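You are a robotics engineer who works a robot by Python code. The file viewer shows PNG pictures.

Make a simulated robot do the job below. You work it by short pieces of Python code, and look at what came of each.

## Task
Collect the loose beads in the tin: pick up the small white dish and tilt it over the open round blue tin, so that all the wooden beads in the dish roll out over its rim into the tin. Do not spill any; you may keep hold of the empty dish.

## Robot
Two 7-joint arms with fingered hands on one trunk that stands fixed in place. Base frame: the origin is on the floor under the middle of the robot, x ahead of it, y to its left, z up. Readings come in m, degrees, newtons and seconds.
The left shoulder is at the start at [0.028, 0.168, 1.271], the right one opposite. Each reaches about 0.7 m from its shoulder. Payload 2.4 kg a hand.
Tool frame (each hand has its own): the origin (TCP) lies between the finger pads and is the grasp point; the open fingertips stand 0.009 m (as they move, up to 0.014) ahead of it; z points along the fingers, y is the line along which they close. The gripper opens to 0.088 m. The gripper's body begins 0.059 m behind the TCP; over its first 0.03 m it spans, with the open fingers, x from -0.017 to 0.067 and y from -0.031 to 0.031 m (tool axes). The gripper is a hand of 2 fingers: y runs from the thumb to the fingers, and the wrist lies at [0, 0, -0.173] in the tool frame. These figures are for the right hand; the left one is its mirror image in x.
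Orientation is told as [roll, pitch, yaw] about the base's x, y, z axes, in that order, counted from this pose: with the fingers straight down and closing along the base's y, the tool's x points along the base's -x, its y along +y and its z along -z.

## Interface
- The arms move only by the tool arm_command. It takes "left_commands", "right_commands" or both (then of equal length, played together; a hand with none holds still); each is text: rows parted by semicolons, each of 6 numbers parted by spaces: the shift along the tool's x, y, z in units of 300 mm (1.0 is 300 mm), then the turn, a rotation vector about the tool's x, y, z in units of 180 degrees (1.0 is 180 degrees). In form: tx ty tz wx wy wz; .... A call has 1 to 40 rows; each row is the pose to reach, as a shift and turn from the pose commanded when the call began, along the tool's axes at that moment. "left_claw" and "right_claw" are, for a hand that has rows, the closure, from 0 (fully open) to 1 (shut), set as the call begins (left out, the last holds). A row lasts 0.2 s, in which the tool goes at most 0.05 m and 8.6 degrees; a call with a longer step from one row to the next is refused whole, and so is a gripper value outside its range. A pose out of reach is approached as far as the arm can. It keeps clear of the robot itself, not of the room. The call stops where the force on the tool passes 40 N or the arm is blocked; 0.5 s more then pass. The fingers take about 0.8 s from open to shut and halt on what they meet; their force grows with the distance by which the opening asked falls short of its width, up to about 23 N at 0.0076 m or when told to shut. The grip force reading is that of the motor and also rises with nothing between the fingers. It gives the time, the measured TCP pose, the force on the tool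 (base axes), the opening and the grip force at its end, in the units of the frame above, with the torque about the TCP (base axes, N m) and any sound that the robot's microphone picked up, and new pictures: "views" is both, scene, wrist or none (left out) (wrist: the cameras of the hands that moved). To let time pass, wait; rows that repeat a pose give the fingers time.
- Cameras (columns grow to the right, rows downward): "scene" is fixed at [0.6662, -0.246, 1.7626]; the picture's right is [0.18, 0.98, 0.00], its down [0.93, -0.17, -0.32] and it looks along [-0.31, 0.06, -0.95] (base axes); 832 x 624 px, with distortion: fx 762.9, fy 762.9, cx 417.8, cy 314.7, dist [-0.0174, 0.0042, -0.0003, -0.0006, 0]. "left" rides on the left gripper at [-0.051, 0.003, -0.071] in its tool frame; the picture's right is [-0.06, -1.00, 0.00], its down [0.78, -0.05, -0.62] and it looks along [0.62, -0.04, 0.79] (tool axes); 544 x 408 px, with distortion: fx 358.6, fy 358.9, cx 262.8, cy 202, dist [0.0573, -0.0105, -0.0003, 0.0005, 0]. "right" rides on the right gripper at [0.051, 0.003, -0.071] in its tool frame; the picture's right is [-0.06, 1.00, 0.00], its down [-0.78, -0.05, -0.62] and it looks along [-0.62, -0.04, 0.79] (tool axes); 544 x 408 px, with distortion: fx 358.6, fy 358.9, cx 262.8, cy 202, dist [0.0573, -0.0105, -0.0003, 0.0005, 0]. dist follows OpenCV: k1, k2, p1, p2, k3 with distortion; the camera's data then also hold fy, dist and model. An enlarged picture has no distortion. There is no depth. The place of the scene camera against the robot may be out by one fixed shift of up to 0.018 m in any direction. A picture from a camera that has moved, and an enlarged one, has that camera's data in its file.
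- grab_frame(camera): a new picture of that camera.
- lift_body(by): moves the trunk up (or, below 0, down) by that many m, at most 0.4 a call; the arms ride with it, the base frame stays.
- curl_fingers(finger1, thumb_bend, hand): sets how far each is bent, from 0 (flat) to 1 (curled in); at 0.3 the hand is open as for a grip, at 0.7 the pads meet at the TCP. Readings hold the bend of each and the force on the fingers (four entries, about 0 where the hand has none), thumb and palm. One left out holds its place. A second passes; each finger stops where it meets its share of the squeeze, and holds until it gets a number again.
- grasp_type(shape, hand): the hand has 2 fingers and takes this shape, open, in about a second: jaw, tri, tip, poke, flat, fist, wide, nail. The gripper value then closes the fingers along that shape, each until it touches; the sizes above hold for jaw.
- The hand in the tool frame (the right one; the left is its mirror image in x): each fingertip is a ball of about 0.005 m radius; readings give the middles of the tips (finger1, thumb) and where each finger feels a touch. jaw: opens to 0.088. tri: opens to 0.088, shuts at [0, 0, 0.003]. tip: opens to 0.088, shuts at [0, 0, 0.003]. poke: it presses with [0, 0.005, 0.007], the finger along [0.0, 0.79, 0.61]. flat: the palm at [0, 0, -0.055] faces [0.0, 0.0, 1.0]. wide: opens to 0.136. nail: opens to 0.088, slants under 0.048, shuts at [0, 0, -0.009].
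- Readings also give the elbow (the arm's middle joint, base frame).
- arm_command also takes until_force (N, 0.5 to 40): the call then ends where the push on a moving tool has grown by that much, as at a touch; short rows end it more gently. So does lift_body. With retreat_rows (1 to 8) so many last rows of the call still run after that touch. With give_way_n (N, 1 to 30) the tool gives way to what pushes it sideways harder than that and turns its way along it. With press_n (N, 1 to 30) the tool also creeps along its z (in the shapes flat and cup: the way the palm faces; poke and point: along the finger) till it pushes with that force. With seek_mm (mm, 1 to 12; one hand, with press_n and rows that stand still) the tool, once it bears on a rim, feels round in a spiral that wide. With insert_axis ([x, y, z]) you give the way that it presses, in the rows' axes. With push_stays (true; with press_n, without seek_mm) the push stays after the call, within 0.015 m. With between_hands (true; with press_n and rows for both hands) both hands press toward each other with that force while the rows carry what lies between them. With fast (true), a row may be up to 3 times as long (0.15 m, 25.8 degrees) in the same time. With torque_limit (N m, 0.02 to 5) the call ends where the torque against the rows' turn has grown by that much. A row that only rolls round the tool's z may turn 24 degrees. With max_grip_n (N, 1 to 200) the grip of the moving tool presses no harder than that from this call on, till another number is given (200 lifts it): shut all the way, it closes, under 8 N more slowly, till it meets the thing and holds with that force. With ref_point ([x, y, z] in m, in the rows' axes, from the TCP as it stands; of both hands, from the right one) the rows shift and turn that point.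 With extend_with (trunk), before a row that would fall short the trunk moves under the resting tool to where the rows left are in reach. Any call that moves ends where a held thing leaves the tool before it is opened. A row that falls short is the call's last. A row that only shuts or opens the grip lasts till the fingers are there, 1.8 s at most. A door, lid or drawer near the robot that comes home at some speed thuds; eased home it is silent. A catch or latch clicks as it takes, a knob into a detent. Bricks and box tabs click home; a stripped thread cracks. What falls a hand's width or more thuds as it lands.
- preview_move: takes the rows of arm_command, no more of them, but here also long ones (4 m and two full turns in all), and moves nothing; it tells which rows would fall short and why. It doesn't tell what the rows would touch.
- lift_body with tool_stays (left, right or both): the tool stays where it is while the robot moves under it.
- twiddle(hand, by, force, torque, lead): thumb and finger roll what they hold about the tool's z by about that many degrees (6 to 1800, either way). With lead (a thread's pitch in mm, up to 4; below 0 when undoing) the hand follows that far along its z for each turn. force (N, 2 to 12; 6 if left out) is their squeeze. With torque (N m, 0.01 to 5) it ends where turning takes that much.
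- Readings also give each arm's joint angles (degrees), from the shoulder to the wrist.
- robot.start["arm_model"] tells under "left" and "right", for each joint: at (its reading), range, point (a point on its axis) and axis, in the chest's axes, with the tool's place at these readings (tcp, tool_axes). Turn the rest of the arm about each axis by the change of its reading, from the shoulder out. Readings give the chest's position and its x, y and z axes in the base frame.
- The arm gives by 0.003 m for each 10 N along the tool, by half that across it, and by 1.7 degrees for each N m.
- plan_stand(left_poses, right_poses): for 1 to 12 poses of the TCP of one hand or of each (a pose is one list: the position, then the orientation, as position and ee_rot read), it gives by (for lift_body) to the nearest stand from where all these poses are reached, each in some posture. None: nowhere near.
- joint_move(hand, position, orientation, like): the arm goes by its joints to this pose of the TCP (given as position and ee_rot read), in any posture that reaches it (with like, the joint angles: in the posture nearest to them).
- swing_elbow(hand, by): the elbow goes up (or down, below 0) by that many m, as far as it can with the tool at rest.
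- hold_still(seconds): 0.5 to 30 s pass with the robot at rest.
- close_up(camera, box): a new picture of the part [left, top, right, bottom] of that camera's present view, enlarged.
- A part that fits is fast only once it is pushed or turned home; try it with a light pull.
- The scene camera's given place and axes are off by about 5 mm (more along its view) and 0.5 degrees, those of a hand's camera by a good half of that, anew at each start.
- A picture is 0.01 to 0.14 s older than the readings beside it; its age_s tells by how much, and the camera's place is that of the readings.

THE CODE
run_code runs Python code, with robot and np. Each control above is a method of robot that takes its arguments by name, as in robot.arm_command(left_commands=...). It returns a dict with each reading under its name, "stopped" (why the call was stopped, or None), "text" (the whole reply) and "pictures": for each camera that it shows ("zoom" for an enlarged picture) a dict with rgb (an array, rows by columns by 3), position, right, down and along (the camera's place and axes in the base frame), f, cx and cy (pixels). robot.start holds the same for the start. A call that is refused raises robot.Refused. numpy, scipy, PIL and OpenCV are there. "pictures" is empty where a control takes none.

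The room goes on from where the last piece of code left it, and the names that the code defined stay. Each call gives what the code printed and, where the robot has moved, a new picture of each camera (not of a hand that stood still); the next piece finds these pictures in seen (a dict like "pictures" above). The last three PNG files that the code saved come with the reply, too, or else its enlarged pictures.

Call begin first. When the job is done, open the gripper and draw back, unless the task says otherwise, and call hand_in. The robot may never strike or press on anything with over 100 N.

Request:
begin()

```text
The code runs in /workdir/runs/start0.
time: 0.0
left_position: [0.3579, -0.0251, 1.2519]
left_ee_rot: [0.2, 0.1, -0.1]
left_force: [0.2, -0.1, -0.3]
left_wrist_torque: [0.0, 0.0, -0.01]
left_width: 0.0883
left_gripper_force: 0.0
left_shape: jaw
left_bend: [0.3, 0.3]
left_finger forces: [0.1, 0.0, 0.0, 0.0, 0.0, 0.1]
left_fingertips: [[-0.0005, 0.0491, 0.0034], [0.0001, -0.0506, 0.0037]]
left_joint angles: [99.8, 11.3, -67.0, 89.5, -81.6, 114.4, -8.3]
left_elbow: [0.2953, 0.1955, 1.3204]
right_position: [0.3578, -0.3596, 1.2084]
right_ee_rot: [-0.1, 0.1, 0.0]
right_force: [0.1, -0.8, 0.5]
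right_wrist_torque: [-0.02, -0.01, -0.01]
right_width: 0.0879
right_gripper_force: 0.1
right_shape: jaw
right_bend: [0.3, 0.3]
right_finger forces: [0.1, 0.0, 0.0, 0.0, 0.0, 0.0]
right_fingertips: [[0.0001, 0.0489, 0.0032], [-0.0005, -0.0495, 0.003]]
right_joint angles: [87.1, 71.8, -60.4, 94.3, -89.6, 115.2, 112.2]
right_elbow: [0.1348, -0.4198, 1.2763]
trunk travel left (down, up): [-0.5, 0.35]
chest position: [0.0132, -0.0026, 1.2719]
chest axes: [[0.9994, 0.0001, -0.0332], [0.0, 1.0, 0.0016], [0.0332, -0.0016, 0.9994]]
at 0 s; pictures: scene, right, left
```

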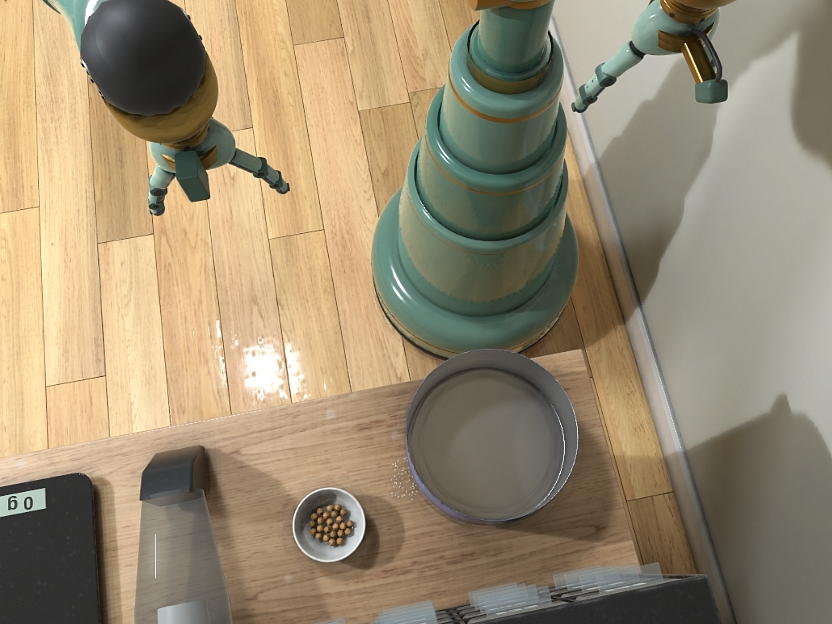

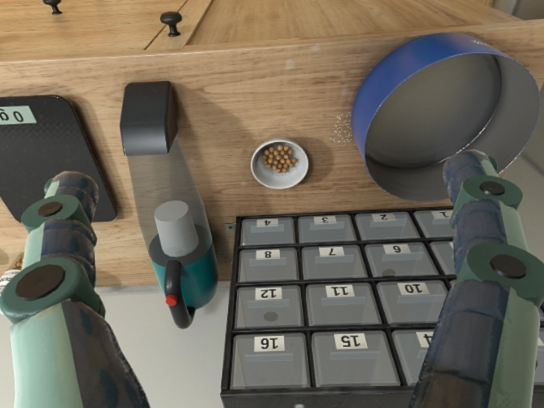

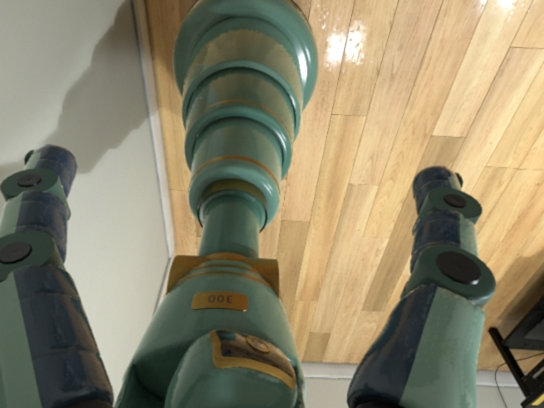

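```python
import numpy as np
from PIL import Image
s=robot.start
for k,v in s.items():
    if k not in('pictures','text'): print(k,v)
for c,p in s['pictures'].items():
    print(c,{k:v for k,v in p.items() if k!='rgb'})
    Image.fromarray(p['rgb']).save(f'start_{c}.npy.bmp')
r=robot.close_up(camera='scene',box=[260,455,400,595])
Image.fromarray(r['pictures']['zoom']['rgb']).save('z1.png')
print({k:v for k,v in r['pictures']['zoom'].items() if k!='rgb'})
r2=robot.close_up(camera='right',box=[220,110,340,210])
Image.fromarray(r2['pictures']['zoom']['rgb']).save('z2.png')
r3=robot.close_up(camera='scene',box=[370,320,620,560])
Image.fromarray(r3['pictures']['zoom']['rgb']).save('z3.png')
```

```text
stopped None
time 0.0
left_position [0.3579, -0.0251, 1.2519]
left_ee_rot [0.2, 0.1, -0.1]
left_force [0.2, -0.1, -0.3]
left_wrist_torque [0.0, 0.0, -0.01]
left_width 0.0883
left_gripper_force 0.0
left_shape jaw
left_bend [0.3, 0.3]
left_finger forces [0.1, 0.0, 0.0, 0.0, 0.0, 0.1]
left_fingertips [[-0.0005, 0.0491, 0.0034], [0.0001, -0.0506, 0.0037]]
left_joint angles [99.8, 11.3, -67.0, 89.5, -81.6, 114.4, -8.3]
left_elbow [0.2953, 0.1955, 1.3204]
right_position [0.3578, -0.3596, 1.2084]
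right_ee_rot [-0.1, 0.1, 0.0]
right_force [0.1, -0.8, 0.5]
right_wrist_torque [-0.02, -0.01, -0.01]
right_width 0.0879
right_gripper_force 0.1
right_shape jaw
right_bend [0.3, 0.3]
right_finger forces [0.1, 0.0, 0.0, 0.0, 0.0, 0.0]
right_fingertips [[0.0001, 0.0489, 0.0032], [-0.0005, -0.0495, 0.003]]
right_joint angles [87.1, 71.8, -60.4, 94.3, -89.6, 115.2, 112.2]
right_elbow [0.1348, -0.4198, 1.2763]
trunk travel left (down, up) [-0.5, 0.35]
chest position [0.0132, -0.0026, 1.2719]
chest axes [[0.9994, 0.0001, -0.0332], [0.0, 1.0, 0.0016], [0.0332, -0.0016, 0.9994]]
arm_model {'left': {'at': [99.79, 11.3, -66.96, 89.51, -81.64, 114.43, -8.33], 'range': [[-66.0, 170.0], [-23.0, 147.0], [-147.0, 147.0], [2.0, 144.0], [-164.0, 164.0], [-115.0, 115.0], [-172.0, 172.0]], 'point': [[0.0158, 0.1057, 0.0001], [0.0158, 0.1698, 0.0], [0.0942, 0.1857, 0.0138], [0.28, 0.1981, 0.0574], [0.3159, 0.1318, 0.0955], [0.3359, -0.0209, 0.1667], [0.3379, -0.021, 0.1117]], 'axis': [[-0.0001, -1.0, 0.0016], [-0.1733, 0.0016, 0.9849], [-0.9658, -0.1962, -0.1696], [0.235, -0.3852, -0.8924], [-0.118, 0.9, -0.4196], [0.9887, 0.1458, 0.0346], [-0.0352, 0.0017, 0.9994]], 'slides': [False, False, False, False, False, False, False], 'tcp': [0.342, -0.0212, -0.0063], 'tool_axes': [[-0.9994, -0.0008, -0.0352], [-0.0008, 1.0, -0.0017], [0.0352, -0.0017, -0.9994]]}, 'right': {'at': [87.1, 71.84, -60.37, 94.35, -89.62, 115.22, 112.2], 'range': [[-66.0, 170.0], [-23.0, 147.0], [-147.0, 147.0], [2.0, 144.0], [-164.0, 164.0], [-115.0, 115.0], [-172.0, 172.0]], 'point': [[0.0158, -0.1017, 0.0005], [0.0158, -0.1658, 0.0006], [0.041, -0.2429, -0.0005], [0.1233, -0.4153, 0.0095], [0.1992, -0.4134, 0.0463], [0.3388, -0.3552, 0.1234], [0.3407, -0.3553, 0.0684]], 'axis': [[-0.0001, -1.0, 0.0016], [-0.0472, -0.0016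, -0.9989], [0.3112, -0.9502, -0.0132], [-0.4282, -0.1527, 0.8907], [0.8223, 0.3428, 0.4541], [-0.3774, 0.9259, -0.0154], [0.0349, -0.0024, -0.9994]], 'slides': [False, False, False, False, False, False, False], 'tcp': [0.3448, -0.3556, -0.0496], 'tool_axes': [[-0.9994, 0.0, -0.0349], [0.0001, 1.0, -0.0024], [0.0349, -0.0024, -0.9994]]}}
scene {'position': array([ 0.6662, -0.246 ,  1.7626]), 'right': array([0.1821, 0.9833, 0.    ]), 'down': array([ 0.9326, -0.1727, -0.317 ]), 'along': array([-0.3117,  0.0577, -0.9484]), 'f': 762.9, 'cx': 417.8, 'cy': 314.7, 'fy': 762.9, 'dist': array([-0.0174,  0.0042, -0.0003, -0.0006,  0.    ]), 'model': 'radial', 'age_s': 0.021}
right {'position': array([ 0.3064, -0.3569,  1.2792]), 'right': array([6.110e-02, 9.982e-01, 9.000e-04]), 'down': array([ 0.7854, -0.0486,  0.617 ]), 'along': array([ 0.616 , -0.037 , -0.7869]), 'f': 358.6, 'cx': 262.8, 'cy': 202.0, 'fy': 358.9, 'dist': array([ 0.0573, -0.0105, -0.0003,  0.0005,  0.    ]), 'model': 'radial', 'age_s': 0.02}
left {'position': array([ 0.4087, -0.022 ,  1.323 ]), 'right': array([ 0.0616, -0.9981, -0.0019]), 'down': array([-0.7834, -0.0496,  0.6195]), 'along': array([-0.6184, -0.0367, -0.785 ]), 'f': 358.6, 'cx': 262.8, 'cy': 202.0, 'fy': 358.9, 'dist': array([ 0.0573, -0.0105, -0.0003,  0.0005,  0.    ]), 'model': 'radial', 'age_s': 0.032}
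{'position': array([ 0.6662, -0.246 ,  1.7626]), 'right': array([0.1821, 0.9833, 0.    ]), 'down': array([ 0.9326, -0.1727, -0.317 ]), 'along': array([-0.3117,  0.0577, -0.9484]), 'f': 3399.8, 'cx': 808.1, 'cy': -625.9, 'age_s': 0.021}
at 0 s; pictures: z1.png, z2.png, z3.png
```

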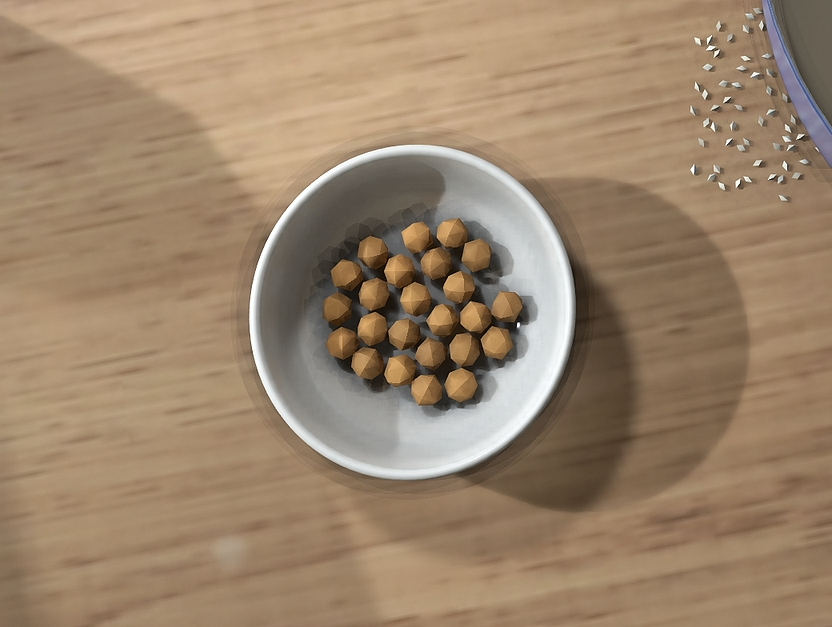

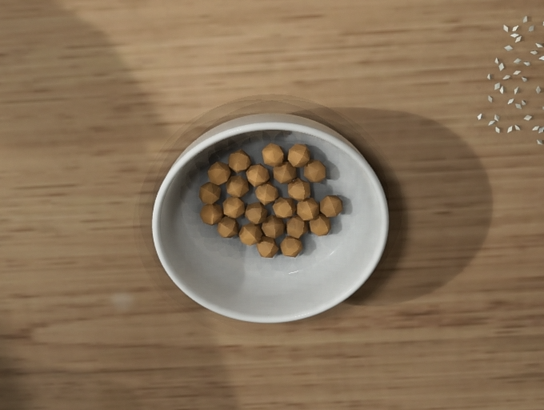

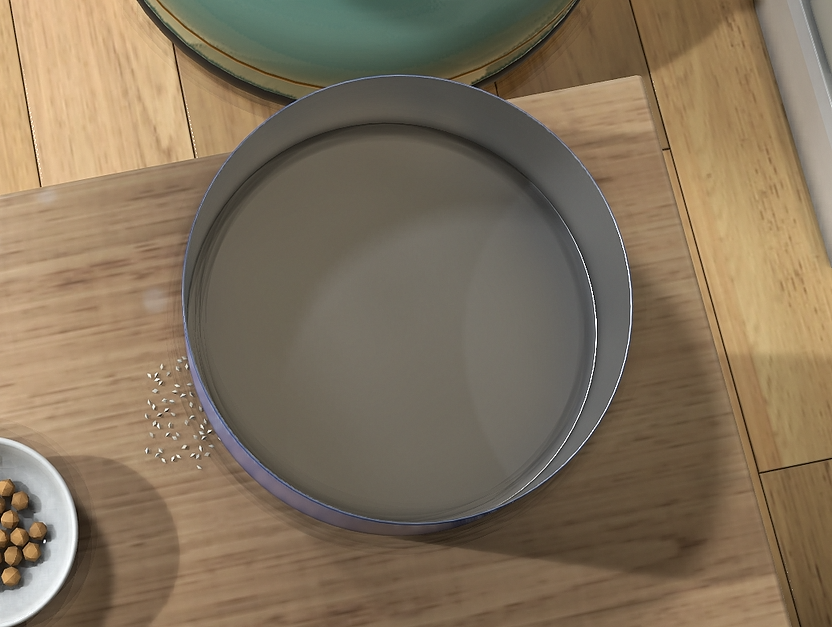

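```python
import cv2
from scipy.optimize import least_squares
from scipy.spatial.transform import Rotation as Rot
def ray(p,u,v):
    K=np.array([[p['f'],0,p['cx']],[0,p.get('fy',p['f']),p['cy']],[0,0,1.]])
    d=np.array(p.get('dist',np.zeros(5)),float)
    x,y=cv2.undistortPoints(np.array([[[u,v]]],float),K,d)[0,0]
    r=x*p['right']+y*p['down']+p['along']
    return np.array(p['position']),r/np.linalg.norm(r)
def onz(p,u,v,z):
    o,d=ray(p,u,v); return o+d*(z-o[2])/d[2]
def proj(p,P):
    P=np.atleast_2d(P)-p['position']
    c=np.stack([P@p['right'],P@p['down'],P@p['along']],1)
    K=np.array([[p['f'],0,p['cx']],[0,p.get('fy',p['f']),p['cy']],[0,0,1.]])
    d=np.array(p.get('dist',np.zeros(5)),float)
    return cv2.projectPoints(c,np.zeros(3),np.zeros(3),K,d)[0][:,0]
def tri(obs):
    A=np.zeros((3,3));b=np.zeros(3);rs=[]
    for p,u,v in obs:
        o,d=ray(p,u,v);M=np.eye(3)-np.outer(d,d);A+=M;b+=M@o;rs.append((M,o))
    P=np.linalg.solve(A,b)
    return P,[float(np.linalg.norm(M@(P-o))) for M,o in rs]
Z1=r['pictures']['zoom'];Z2=r2['pictures']['zoom'];Z3=r3['pictures']['zoom']
S0=s['pictures']['scene'];R0=s['pictures']['right']
print('bead',tri([(Z1,507,306),(Z2,331,206)]))
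print('bead',tri([(Z1,342,343),(Z2,211,214)]))
print('bead',tri([(Z1,452,233),(Z2,299,155)]))
print('mark on table',tri([(Z1,230,551),(Z2,122,299)]))
print('grain',tri([(Z1,784,198),(Z2,540,142)]))
def fitc(obs,x0):
    def f(q):
        return [np.hypot(*(onz(p,u,v,q[2])[:2]-q[:2]))-q[3] for p,pts in obs for u,v in pts]
    a=least_squares(f,x0);return a.x,np.abs(a.fun).max()
print('dish',fitc([(Z1,[(249,312),(576,312),(412,144),(412,479)]),(Z2,[(152,222),(388,222),(270,122),(270,323)])],[0.6,-0.35,0.9,0.04]))
print('tin',fitc([(Z3,[(182,290),(632,300),(400,75),(410,523)]),(R0,[(365,150),(400,81),(470,53),(539,100),(510,165),(430,200),(380,185)])],[0.5,-0.15,0.9,0.1]))
im=Image.fromarray(R0['rgb']).resize((1088,816),Image.LANCZOS);im.save('a.png')
```

```text
bead (array([ 0.60010316, -0.32146703,  0.80255201]), [0.004396179350453426, 0.004396179350453506])
bead (array([ 0.60118353, -0.36693612,  0.80230931]), [0.00415854190758074, 0.004158541907580698])
bead (array([ 0.57805394, -0.33320264,  0.80176122]), [0.004189574769682239, 0.004189574769682288])
mark on table (array([ 0.64821058, -0.40589943,  0.7880858 ]), [0.0039544523924492465, 0.003954452392449301])
grain (array([ 0.58503495, -0.24191932,  0.7888774 ]), [0.004584449950154353, 0.004584449950154379])
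dish (array([ 0.59746521, -0.34511148,  0.81977729,  0.04348969]), np.float64(0.004480384498043152))
tin (array([ 0.53443483, -0.13791282,  0.87238486,  0.10068296]), np.float64(0.005027412056275049))
at 0 s; pictures: a.png
```

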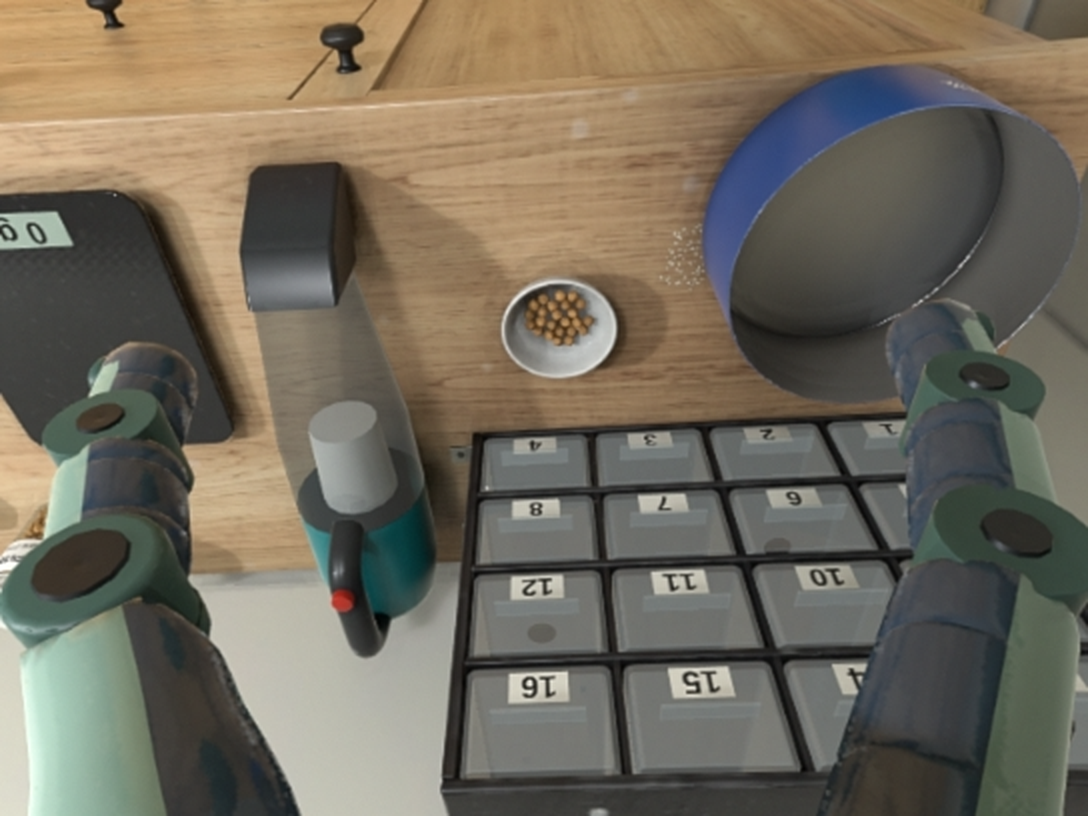

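```python
RB=np.diag([-1.,1,-1])
def R_of(e): return Rot.from_euler('xyz',e,degrees=True).as_matrix()@RB
def e_of(R): return Rot.from_matrix(R@RB.T).as_euler('xyz',degrees=True)
def rotm(ax,deg):
    ax=np.array(ax,float);return Rot.from_rotvec(ax/np.linalg.norm(ax)*np.radians(deg)).as_matrix()
def pose(P,R): return [float(x) for x in P]+[float(x) for x in e_of(R)]
for pitch in (0,-20,-40,-60,-75):
    for yaw in (0,-90,90):
        R=rotm([0,1,0],pitch)@rotm([0,0,1],yaw)@RB
        o=robot.plan_stand(right_poses=[pose([0.58,-0.345,0.81],R)])
        print(pitch,yaw,{k:v for k,v in o.items() if k in('by',)},o['text'][:200])
print('cab',onz(R0,237,217,0.79),onz(R0,430,209,0.79), 'edge',onz(R0,272,45,0.79),onz(R0,20,60,0.79))
print(tri([(S0,707,575),(R0,544,385)]))
```

```text
0 0 {'by': None} by: None
0 -90 {'by': None} by: None
0 90 {'by': None} by: None
-20 0 {'by': -0.4} by: -0.4
-20 -90 {'by': -0.4} by: -0.4
-20 90 {'by': -0.4} by: -0.4
-40 0 {'by': -0.4} by: -0.4
-40 -90 {'by': -0.4} by: -0.4
-40 90 {'by': -0.4} by: -0.4
-60 0 {'by': -0.3} by: -0.3
-60 -90 {'by': -0.3} by: -0.3
-60 90 {'by': -0.3} by: -0.3
-75 0 {'by': -0.3} by: -0.3
-75 -90 {'by': -0.3} by: -0.3
-75 90 {'by': -0.3} by: -0.3
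cab [ 0.72055922 -0.42812832  0.79      ] [ 0.72282029 -0.09050494  0.79      ] edge [ 0.43527987 -0.35259322  0.79      ] [ 0.4372403  -0.67930312  0.79      ]
(array([ 0.72992708, -0.03890659,  1.08588067]), [0.03345243594332047, 0.033452435943320404])
at 0 s; pictures: scene
```

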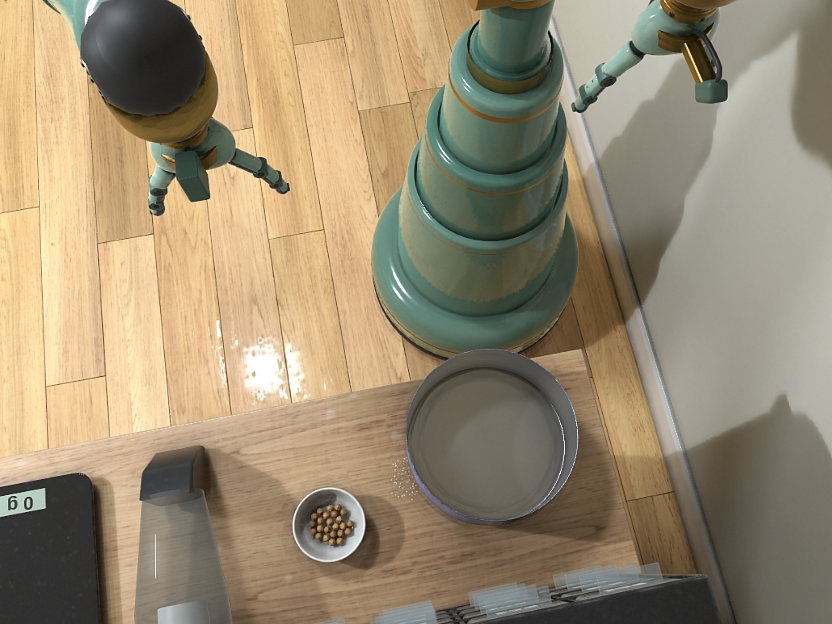

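```python
a=robot.close_up(camera='scene',box=[60,0,340,240]);Image.fromarray(a['pictures']['zoom']['rgb']).save('z1.png')
a=robot.close_up(camera='scene',box=[540,0,780,180]);Image.fromarray(a['pictures']['zoom']['rgb']).save('z2.png')
for h in('right','left'):
    P=np.array(s[h+'_position']);R=R_of(s[h+'_ee_rot'])
    print(h,proj(S0,[P,P+R@[0,0.049,0.003],P+R@[0,-0.05,0.003],s['pictures'][h]['position'],P+R@[0,0,-0.059],P+R@[0,0,-0.173]]).round())
```

```text
right [[210. 200.]
 [271. 192.]
 [149. 212.]
 [182.  95.]
 [189. 164.]
 [135.  67.]]
left [[624. 105.]
 [683.  97.]
 [561. 117.]
 [676. 107.]
 [645.  57.]
 [701. -71.]]
at 0 s; pictures: z1.png, z2.png
```

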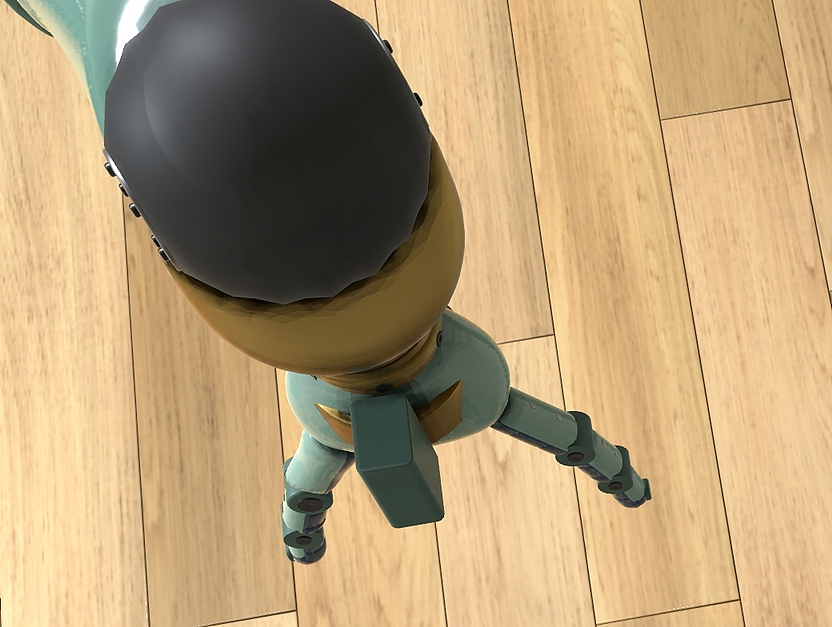

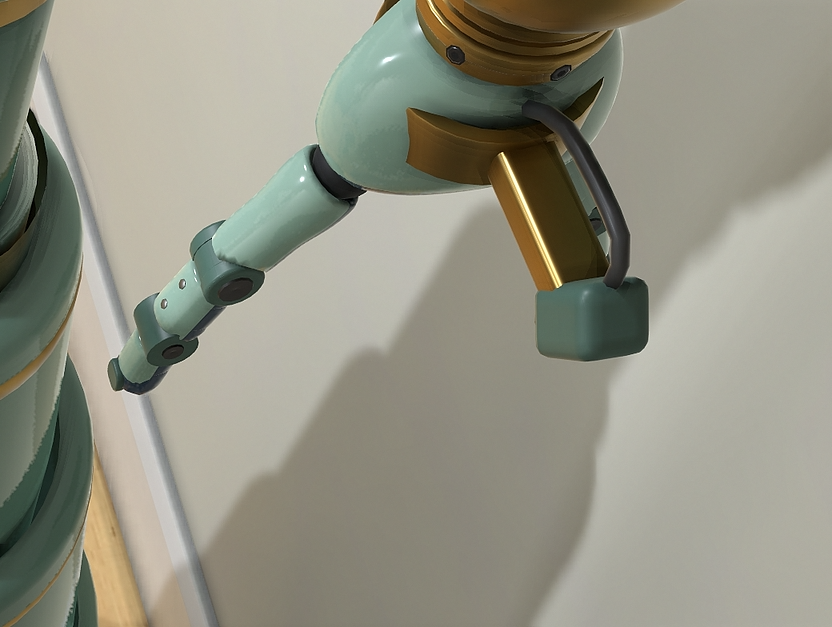

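```python
print('wall',onz(S0,578,130,0.0),onz(S0,680,500,0.0))
print('table corner',onz(S0,582,350,0.79))
def show(o):
    for k in ('time','stopped','right_position','right_ee_rot','right_force','right_wrist_torque','right_width','right_gripper_force','right_finger forces','right_joint angles','right_elbow','left_position','left_elbow','chest position','trunk travel left (down, up)'):
        if k in o: print(' ',k,o[k])
o=robot.lift_body(by=-0.15)
print(o['text'])
```

```text
wall [-0.3441202   0.37389848  0.        ] [0.62925028 0.36379143 0.        ]
table corner [0.4346933  0.01818439 0.79      ]
time: 2.4
left_position: [0.3571, -0.0243, 1.103]
left_ee_rot: [0.2, 0.1, -0.1]
left_force: [-0.2, -0.5, 0.1]
left_wrist_torque: [-0.01, 0.02, -0.02]
left_width: 0.0883
left_gripper_force: 0.0
left_shape: jaw
left_bend: [0.3, 0.3]
left_finger forces: [0.0, 0.1, 0.1, 0.1, 0.0, 0.0]
left_fingertips: [[-0.0005, 0.0491, 0.0034], [0.0001, -0.0506, 0.0037]]
left_joint angles: [104.6, 12.5, -68.4, 93.1, -78.6, 112.8, -5.2]
left_elbow: [0.3063, 0.2004, 1.1778]
right_position: [0.3592, -0.3587, 1.0584]
right_ee_rot: [0.0, 0.1, 0.0]
right_force: [0.6, -0.7, -0.1]
right_wrist_torque: [0.02, 0.0, 0.01]
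right_width: 0.0879
right_gripper_force: 0.1
right_shape: jaw
right_bend: [0.3, 0.3]
right_finger forces: [0.0, 0.0, 0.0, 0.0, 0.0, 0.0]
right_fingertips: [[0.0001, 0.0489, 0.0032], [0.0001, -0.05, 0.0035]]
right_joint angles: [90.9, 74.8, -61.0, 98.1, -87.4, 114.8, 113.6]
right_elbow: [0.1343, -0.4215, 1.128]
trunk travel left (down, up): [-0.35, 0.5]
chest position: [0.0258, -0.002, 1.1223]
chest axes: [[0.996, 0.0001, -0.0896], [0.0, 1.0, 0.0015], [0.0896, -0.0015, 0.996]]
at 2 s; pictures: scene, right, left
```

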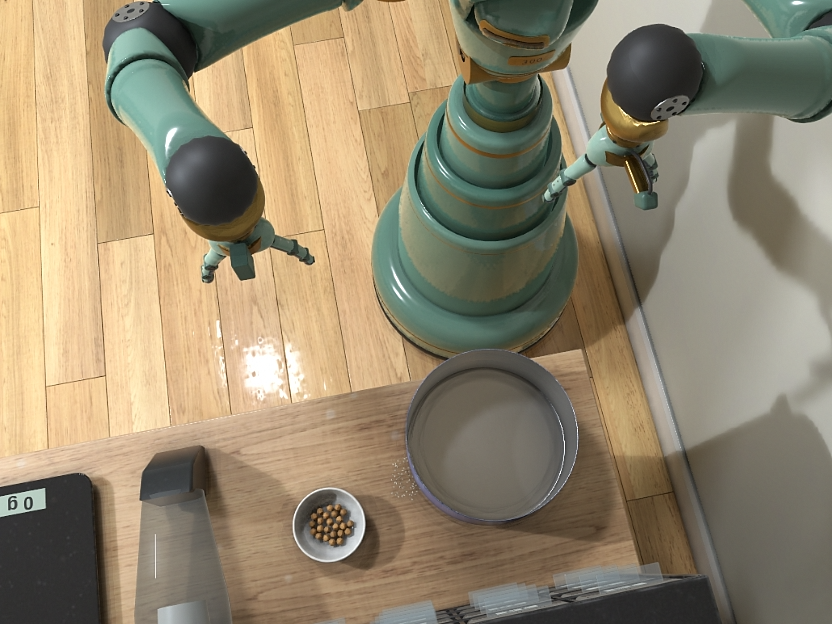

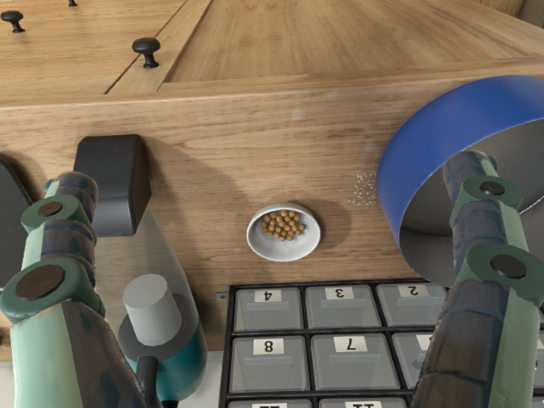

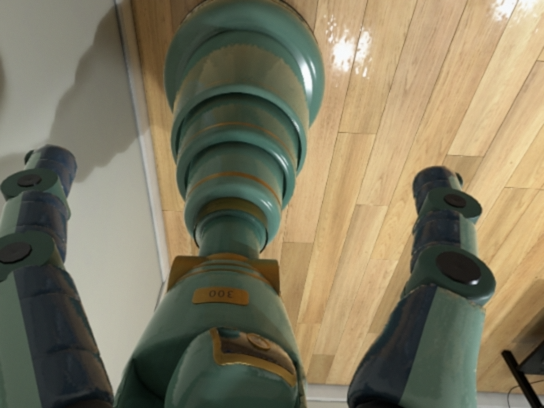

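```python
last=o
views=[]
def zoom_at(P,half=0.07,cam='right',name=None):
    p=robot.grab_frame(camera=cam)['pictures'][cam]
    uv=proj(p,P)[0]; d=(np.array(P)-p['position'])@p['along']; h=half*p['f']/d
    H,W=p['rgb'].shape[:2]
    box=[int(max(0,uv[0]-h)),int(max(0,uv[1]-h*.75)),int(min(W,uv[0]+h)),int(min(H,uv[1]+h*.75))]
    z=robot.close_up(camera=cam,box=box)['pictures']['zoom']
    if name: Image.fromarray(z['rgb']).save(name)
    return z
def cur(h='right'):
    return np.array(last[h+'_position']),R_of(last[h+'_ee_rot'])
def interp(P0,R0_,P1,R1,ds=0.02,da=5,ease=True):
    rv=Rot.from_matrix(R0_.T@R1).as_rotvec()
    n=int(np.ceil(max(np.linalg.norm(P1-P0)/ds,np.degrees(np.linalg.norm(rv))/da,1)))
    if ease:
        n=int(np.ceil(n*1.57)); ts=(1-np.cos(np.pi*np.arange(1,n+1)/n))/2
    else: ts=np.arange(1,n+1)/n
    return [(P0+(P1-P0)*t,R0_@Rot.from_rotvec(rv*t).as_matrix()) for t in ts]
def rows(path,P0,R0_):
    out=[]
    for P,R in path:
        t=R0_.T@(P-P0)/0.3; w=Rot.from_matrix(R0_.T@R).as_rotvec()/np.pi
        out.append(' '.join(f'{x:.5f}' for x in (*t,*w)))
    return '; '.join(out)
def run(path,h='right',**kw):
    global last
    for i in range(0,len(path),40):
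        P0,R0_=cur(h)
        last=robot.arm_command(**{h+'_commands':rows(path[i:i+40],P0,R0_)},**kw)
        if last['stopped']: print('STOPPED',last['stopped']);break
    return last
def go(P,R,ds=0.03,da=6,h='right',**kw):
    return run(interp(*cur(h),np.array(P,float),R,ds,da),h,**kw)
def prev(path,h='right'):
    return robot.preview_move(**{h+'_commands':rows(path,*cur(h))})['text']
D=np.array([0.597,-0.345,0.81])
V1=zoom_at(D,name='z1.png')
last=robot.lift_body(by=-0.13);show(last)
V2=zoom_at(D,name='z2.png')
Rv=rotm([0,1,0],-35)@RB
path=interp(*cur(),np.array([0.47,-0.345,0.86]),Rv)
print(prev(path))
```

```text
time 4.6
  stopped None
  right_position [0.3584, -0.3586, 0.9293]
  right_ee_rot [0.0, 0.1, 0.0]
  right_force [-0.4, -0.2, -0.9]
  right_wrist_torque [0.0, 0.02, -0.01]
  right_width 0.0879
  right_gripper_force 0.0
  right_finger forces [0.0, 0.0, 0.0, 0.0, 0.0, 0.1]
  right_joint angles [93.0, 78.5, -57.9, 103.0, -85.3, 115.1, 115.2]
  right_elbow [0.1403, -0.4268, 0.9941]
  left_position [0.3576, -0.0244, 0.9736]
  left_elbow [0.3265, 0.2033, 1.0422]
  chest position [0.0458, -0.0024, 0.9926]
  trunk travel left (down, up) [-0.22, 0.63]
every row is in reach
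right fingertips at the last pose, as now bent (base frame): [[0.471, -0.296, 0.856], [0.471, -0.395, 0.857]]
at 5 s; pictures: scene, right, left, z1.png, z2.png
```

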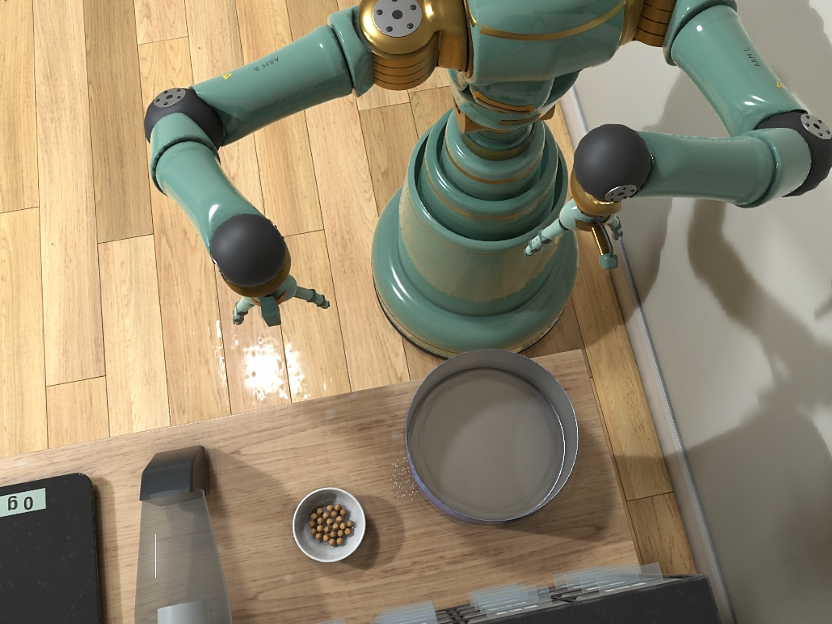

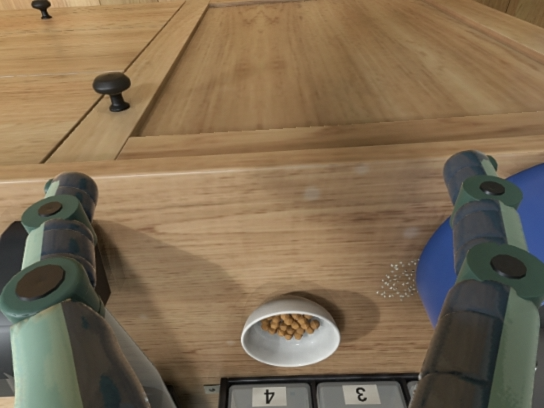

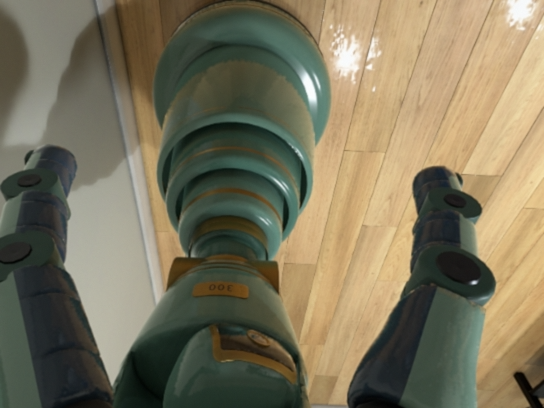

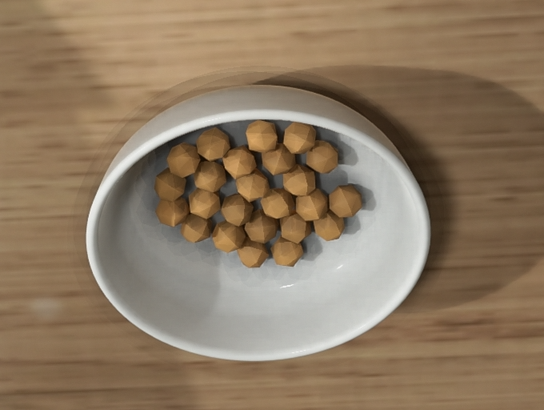

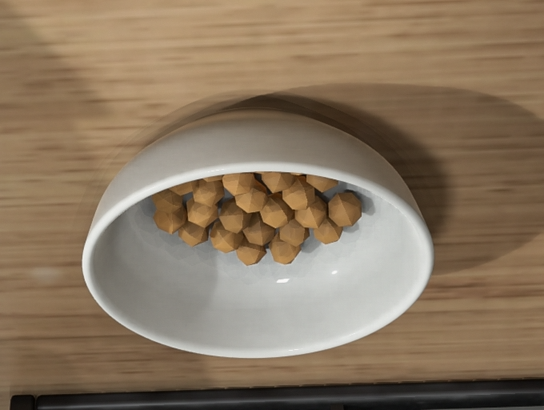

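```python
go([0.47,-0.345,0.86],Rv);show(last)
V3=zoom_at(D,name='z1.png')
go([0.47,-0.345,0.83],rotm([0,1,0],-40)@RB);show(last)
V4=zoom_at(D,name='z2.png')
print({k:v for k,v in V4.items() if k!='rgb'})
```

```text
time 7.6
  stopped None
  right_position [0.4686, -0.3447, 0.8602]
  right_ee_rot [0.0, -34.9, 0.0]
  right_force [-0.6, -0.8, 0.1]
  right_wrist_torque [-0.01, -0.01, -0.03]
  right_width 0.0879
  right_gripper_force 0.2
  right_finger forces [0.0, 0.1, 0.0, 0.0, 0.0, 0.1]
  right_joint angles [77.3, 80.0, -61.8, 107.7, -108.4, 65.8, 119.2]
  right_elbow [0.134, -0.429, 0.9746]
  left_position [0.3566, -0.0258, 0.9716]
  left_elbow [0.3265, 0.2033, 1.0422]
  chest position [0.046, -0.0024, 0.9925]
  trunk travel left (down, up) [-0.22, 0.63]
  time 8.9
  stopped None
  right_position [0.4692, -0.3443, 0.8298]
  right_ee_rot [0.0, -39.9, 0.1]
  right_force [0.0, 0.1, 0.5]
  right_wrist_torque [0.01, 0.02, -0.01]
  right_width 0.0879
  right_gripper_force 0.0
  right_finger forces [0.1, 0.0, 0.1, 0.1, 0.0, 0.1]
  right_joint angles [71.3, 82.4, -64.4, 110.4, -115.8, 54.1, 124.4]
  right_elbow [0.1217, -0.4354, 0.9717]
  left_position [0.3567, -0.0258, 0.9715]
  left_elbow [0.3265, 0.2033, 1.0422]
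  chest position [0.0459, -0.0024, 0.9925]
  trunk travel left (down, up) [-0.22, 0.63]
{'position': array([ 0.3841, -0.3417,  0.8513]), 'right': array([0.0474, 0.9981, 0.0394]), 'down': array([ 0.2054, -0.0483,  0.9775]), 'along': array([ 0.9775, -0.0383, -0.2073]), 'f': 845.8, 'cx': 253.0, 'cy': 192.9, 'age_s': 0.025}
at 9 s; pictures: scene, right, z1.png, z2.png
```

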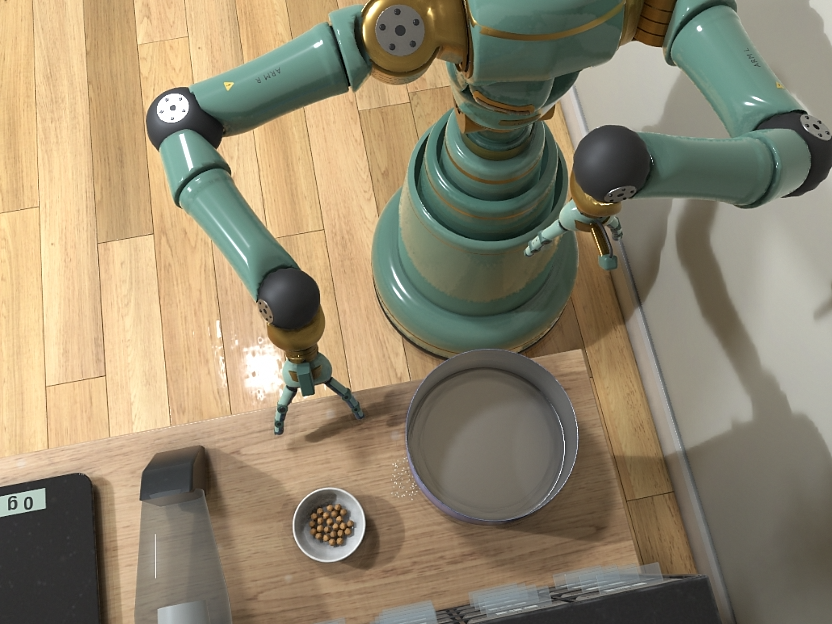

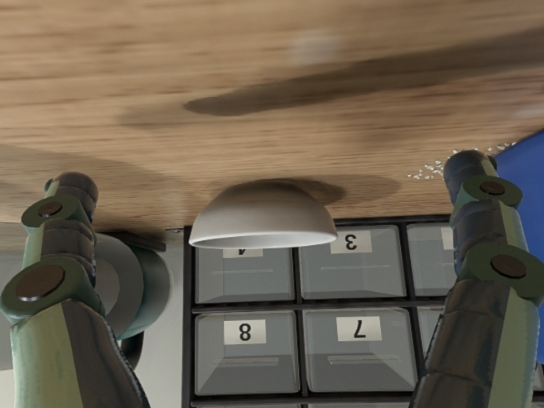

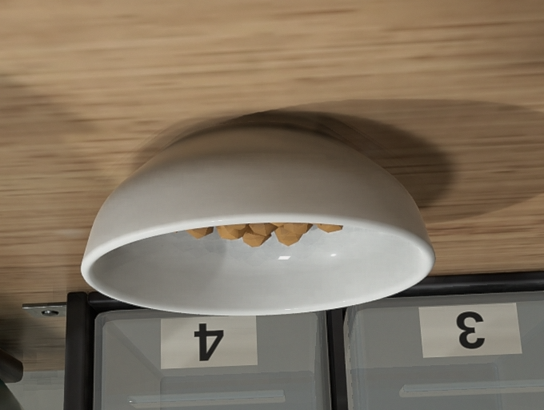

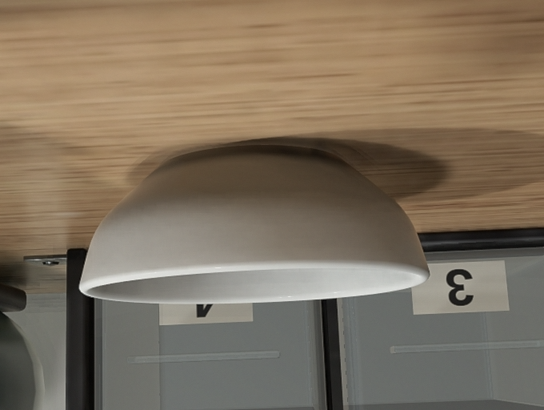

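```python
print('bead',tri([(Z2,331,206),(V1,345,200),(V2,345,207)]))
print('bead',tri([(Z2,291,247),(V1,287,252),(V2,284,250)]))
print('mark',tri([(Z2,122,299),(V1,45,307),(V2,45,274)]))
print('screw',tri([(V3,48,312),(V4,48,262)]))
th=np.radians(np.arange(0,360,1.))
def circ(c,r,z): return np.stack([c[0]+r*np.cos(th),c[1]+r*np.sin(th),np.full_like(th,z)],1)
ext=[(Z2,152,388,323),(V1,86,431,361),(V2,82,434,358),(V3,81,437,315),(V4,79,430,303)]
def f(q):
    o=[]
    for p,l,r_,b in ext:
        uv=proj(p,circ(q[:2],q[3],q[2]))
        o+=[uv[:,0].min()-l,uv[:,0].max()-r_,uv[:,1].max()-b]
    return o
a=least_squares(f,[0.597,-0.345,0.825,0.044],x_scale=0.001,diff_step=1e-4);print(a.x,a.fun.round(1))
DC=a.x
# silhouette on plane through centre
for u,v in [(79,288),(84,265),(92,238),(105,217),(130,192),(155,168),(430,275),(422,248),(410,222),(395,202),(370,182),(345,162)]:
    o,d=ray(V4,u,v);t=(DC[0]-0.005-o[0])/d[0];P=o+d*t;print(u,v,round(P[1]-DC[1],4),round(P[2],4))
print('foot',[onz(V4,250,146,z).round(4) for z in (0.785,0.79,0.795)],[onz(V3,255,127,z).round(4) for z in (0.785,0.79,0.795)])
```

```text
bead (array([ 0.59592736, -0.32686268,  0.81057808]), [0.0006149380414147253, 0.0005775251757138752, 0.0002519830524023995])
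bead (array([ 0.61200739, -0.34221523,  0.81209949]), [0.0007241970195863077, 0.000528253091729041, 0.00047240549411380474])
mark (array([ 0.64066122, -0.40933695,  0.79962171]), [0.000749258001062069, 0.0005112438700176308, 0.0002593859149465268])
screw (array([ 0.72228796, -0.43904391,  0.80418314]), [0.0004208654082893832, 0.00042086540828944113])
[ 0.59064825 -0.34998134  0.83041151  0.04215203] [-1.4 -1.4 -2.   1.6  1.2  1.   1.2  2.3  0.7 -2.3 -4.2  1.6  0.7  1.7
 -2.5]
79 288 -0.0424 0.8298
84 265 -0.0412 0.8243
92 238 -0.0392 0.8178
105 217 -0.036 0.8128
130 192 -0.0298 0.8068
155 168 -0.0235 0.8011
430 275 0.0415 0.8305
422 248 0.0401 0.8239
410 222 0.0378 0.8175
395 202 0.0346 0.8125
370 182 0.0289 0.8073
345 162 0.0232 0.802
foot [array([ 0.6289, -0.3516,  0.785 ]), array([ 0.6104, -0.3509,  0.79  ]), array([ 0.592 , -0.3501,  0.795 ])] [array([ 0.6027, -0.3493,  0.785 ]), array([ 0.5921, -0.3489,  0.79  ]), array([ 0.5814, -0.3486,  0.795 ])]
at 9 s; pictures: none, as the robot has not moved
```

```python
C=np.array([0.591,-0.350,0.831])
beta=20
Rg=rotm([0,1,0],-beta)@rotm([0,0,1],90)@RB
print(Rg.round(3))
Pg=C+np.array([-0.0383,0,-0.009])
go([0.47,-0.345,0.90],rotm([0,1,0],-30)@RB)
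Ppre=Pg-0.075*Rg[:,2]
path=interp(*cur(),Ppre,Rg,0.03,6)
print(prev(path))
T=np.array([0.528,-0.143,0.883])
lip0=C+np.array([0.042,0,0])
def pourpose(lip,yaw,tilt,Pg=Pg,Rg=Rg):
    M=rotm([0,0,1],yaw)@rotm([0,1,0],tilt)
    return np.array(lip)+M@(Pg-lip0),M@Rg
for yaw in (-75,-90,-105,-120):
    pp=[(Ppre,Rg),(Pg,Rg),(Pg+[0,0,0.11],Rg),pourpose([0.55,-0.28,0.94],yaw/2,0)]
    for t,z in [(0,0.94),(15,0.92),(30,0.89),(45,0.865),(60,0.855),(75,0.85),(90,0.85),(110,0.855)]:
        pp.append(pourpose([T[0],T[1],z],yaw,t))
    print(yaw,prev(pp))
    print(robot.plan_stand(right_poses=[pose(*p) for p in pp])['text'])
```

```text
[[-0.    -0.94   0.342]
 [-1.     0.     0.   ]
 [-0.    -0.342 -0.94 ]]
every row is in reach
right fingertips at the last pose, as now bent (base frame): [[0.482, -0.35, 0.872], [0.575, -0.35, 0.907]]
-75 right hand would fall short: row 12 (row 12: the arm is stretched; short by 0.023 m and 16.0 degrees; the last pose is in reach with the trunk moved by -0.1 m; with extend_with the robot looks for a place from which the rows are in reach)
right fingertips at the last pose, as now bent (base frame): [[0.532, -0.157, 0.982], [0.533, -0.158, 0.883]]
by: None
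-90 every row is in reach
right fingertips at the last pose, as now bent (base frame): [[0.528, -0.157, 0.982], [0.529, -0.159, 0.883]]
by: None
-105 right hand would fall short: row 5, 6 (row 5: the arm is stretched; short by 0.017 m and 6.0 degrees; another posture of the arm reaches the last pose; with extend_with the robot looks for a place from which the rows are in reach)
right fingertips at the last pose, as now bent (base frame): [[0.524, -0.157, 0.982], [0.524, -0.158, 0.883]]
by: None
-120 right hand would fall short: row 5, 6 (row 5: the arm is stretched; short by 0.044 m and 18.0 degrees; another posture of the arm reaches the last pose; with extend_with the robot looks for a place from which the rows are in reach)
right fingertips at the last pose, as now bent (base frame): [[0.521, -0.156, 0.982], [0.521, -0.157, 0.883]]
by: None
at 10 s; pictures: scene, right
```

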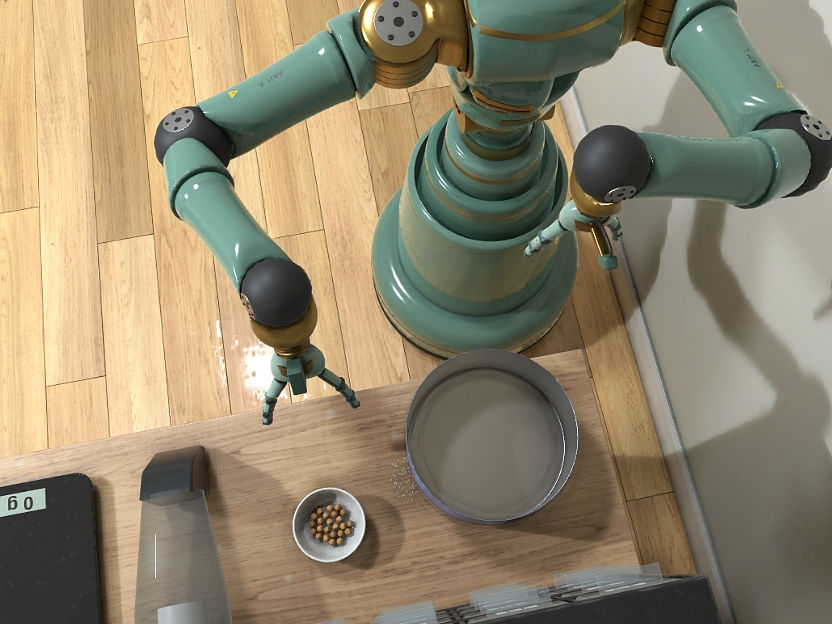

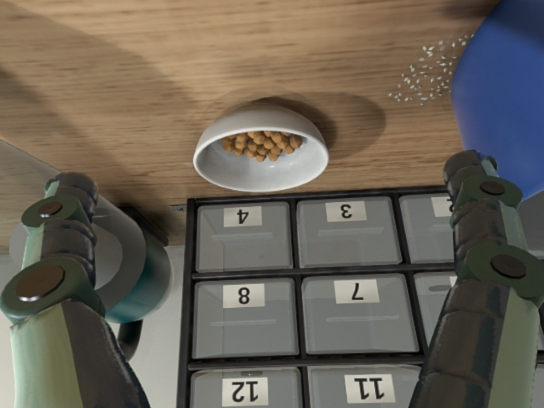

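```python
go(Ppre,Rg,right_claw=0.73);show(last);print(last['right_fingertips'])
V5=robot.grab_frame(camera='right')['pictures']['right']
def overlay(p,curves,name,scale=2):
    im=cv2.resize(np.ascontiguousarray(p['rgb']),None,fx=scale,fy=scale,interpolation=cv2.INTER_CUBIC)
    for c in curves:
        c=np.atleast_2d(c);c=c[((c-p['position'])@p['along'])>0.01]
        if len(c)==0: continue
        for u,v in proj(p,c[::4] if len(c)>20 else c):
            if abs(u)<5000 and abs(v)<5000: cv2.circle(im,(int((u+.5)*scale),int((v+.5)*scale)),2,(255,0,0),-1)
    Image.fromarray(im).save(name)
P,R=cur()
overlay(V5,[circ(C,0.042,C[2]-0.0005),circ(T,0.098,T[2]),[P+R@np.array(t) for t in last['right_fingertips']],Pg],'a.png')
```

```text
time 15.6
  stopped None
  right_position [0.5266, -0.3488, 0.8914]
  right_ee_rot [-19.9, -0.1, 89.7]
  right_force [-0.3, -0.6, 0.1]
  right_wrist_torque [0.01, -0.03, 0.02]
  right_width 0.0232
  right_gripper_force 0.0
  right_finger forces [0.1, 0.0, 0.0, 0.0, 0.0, 0.0]
  right_joint angles [93.6, 58.1, -64.9, 75.3, -103.7, 88.9, 14.6]
  right_elbow [0.2277, -0.3845, 0.9816]
  left_position [0.3567, -0.0258, 0.9715]
  left_elbow [0.3265, 0.2033, 1.0422]
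  chest position [0.0459, -0.0027, 0.9927]
  trunk travel left (down, up) [-0.22, 0.63]
[[0.0, 0.0171, 0.0036], [-0.0004, -0.0182, 0.0025]]
at 16 s; pictures: scene, right, a.png
```

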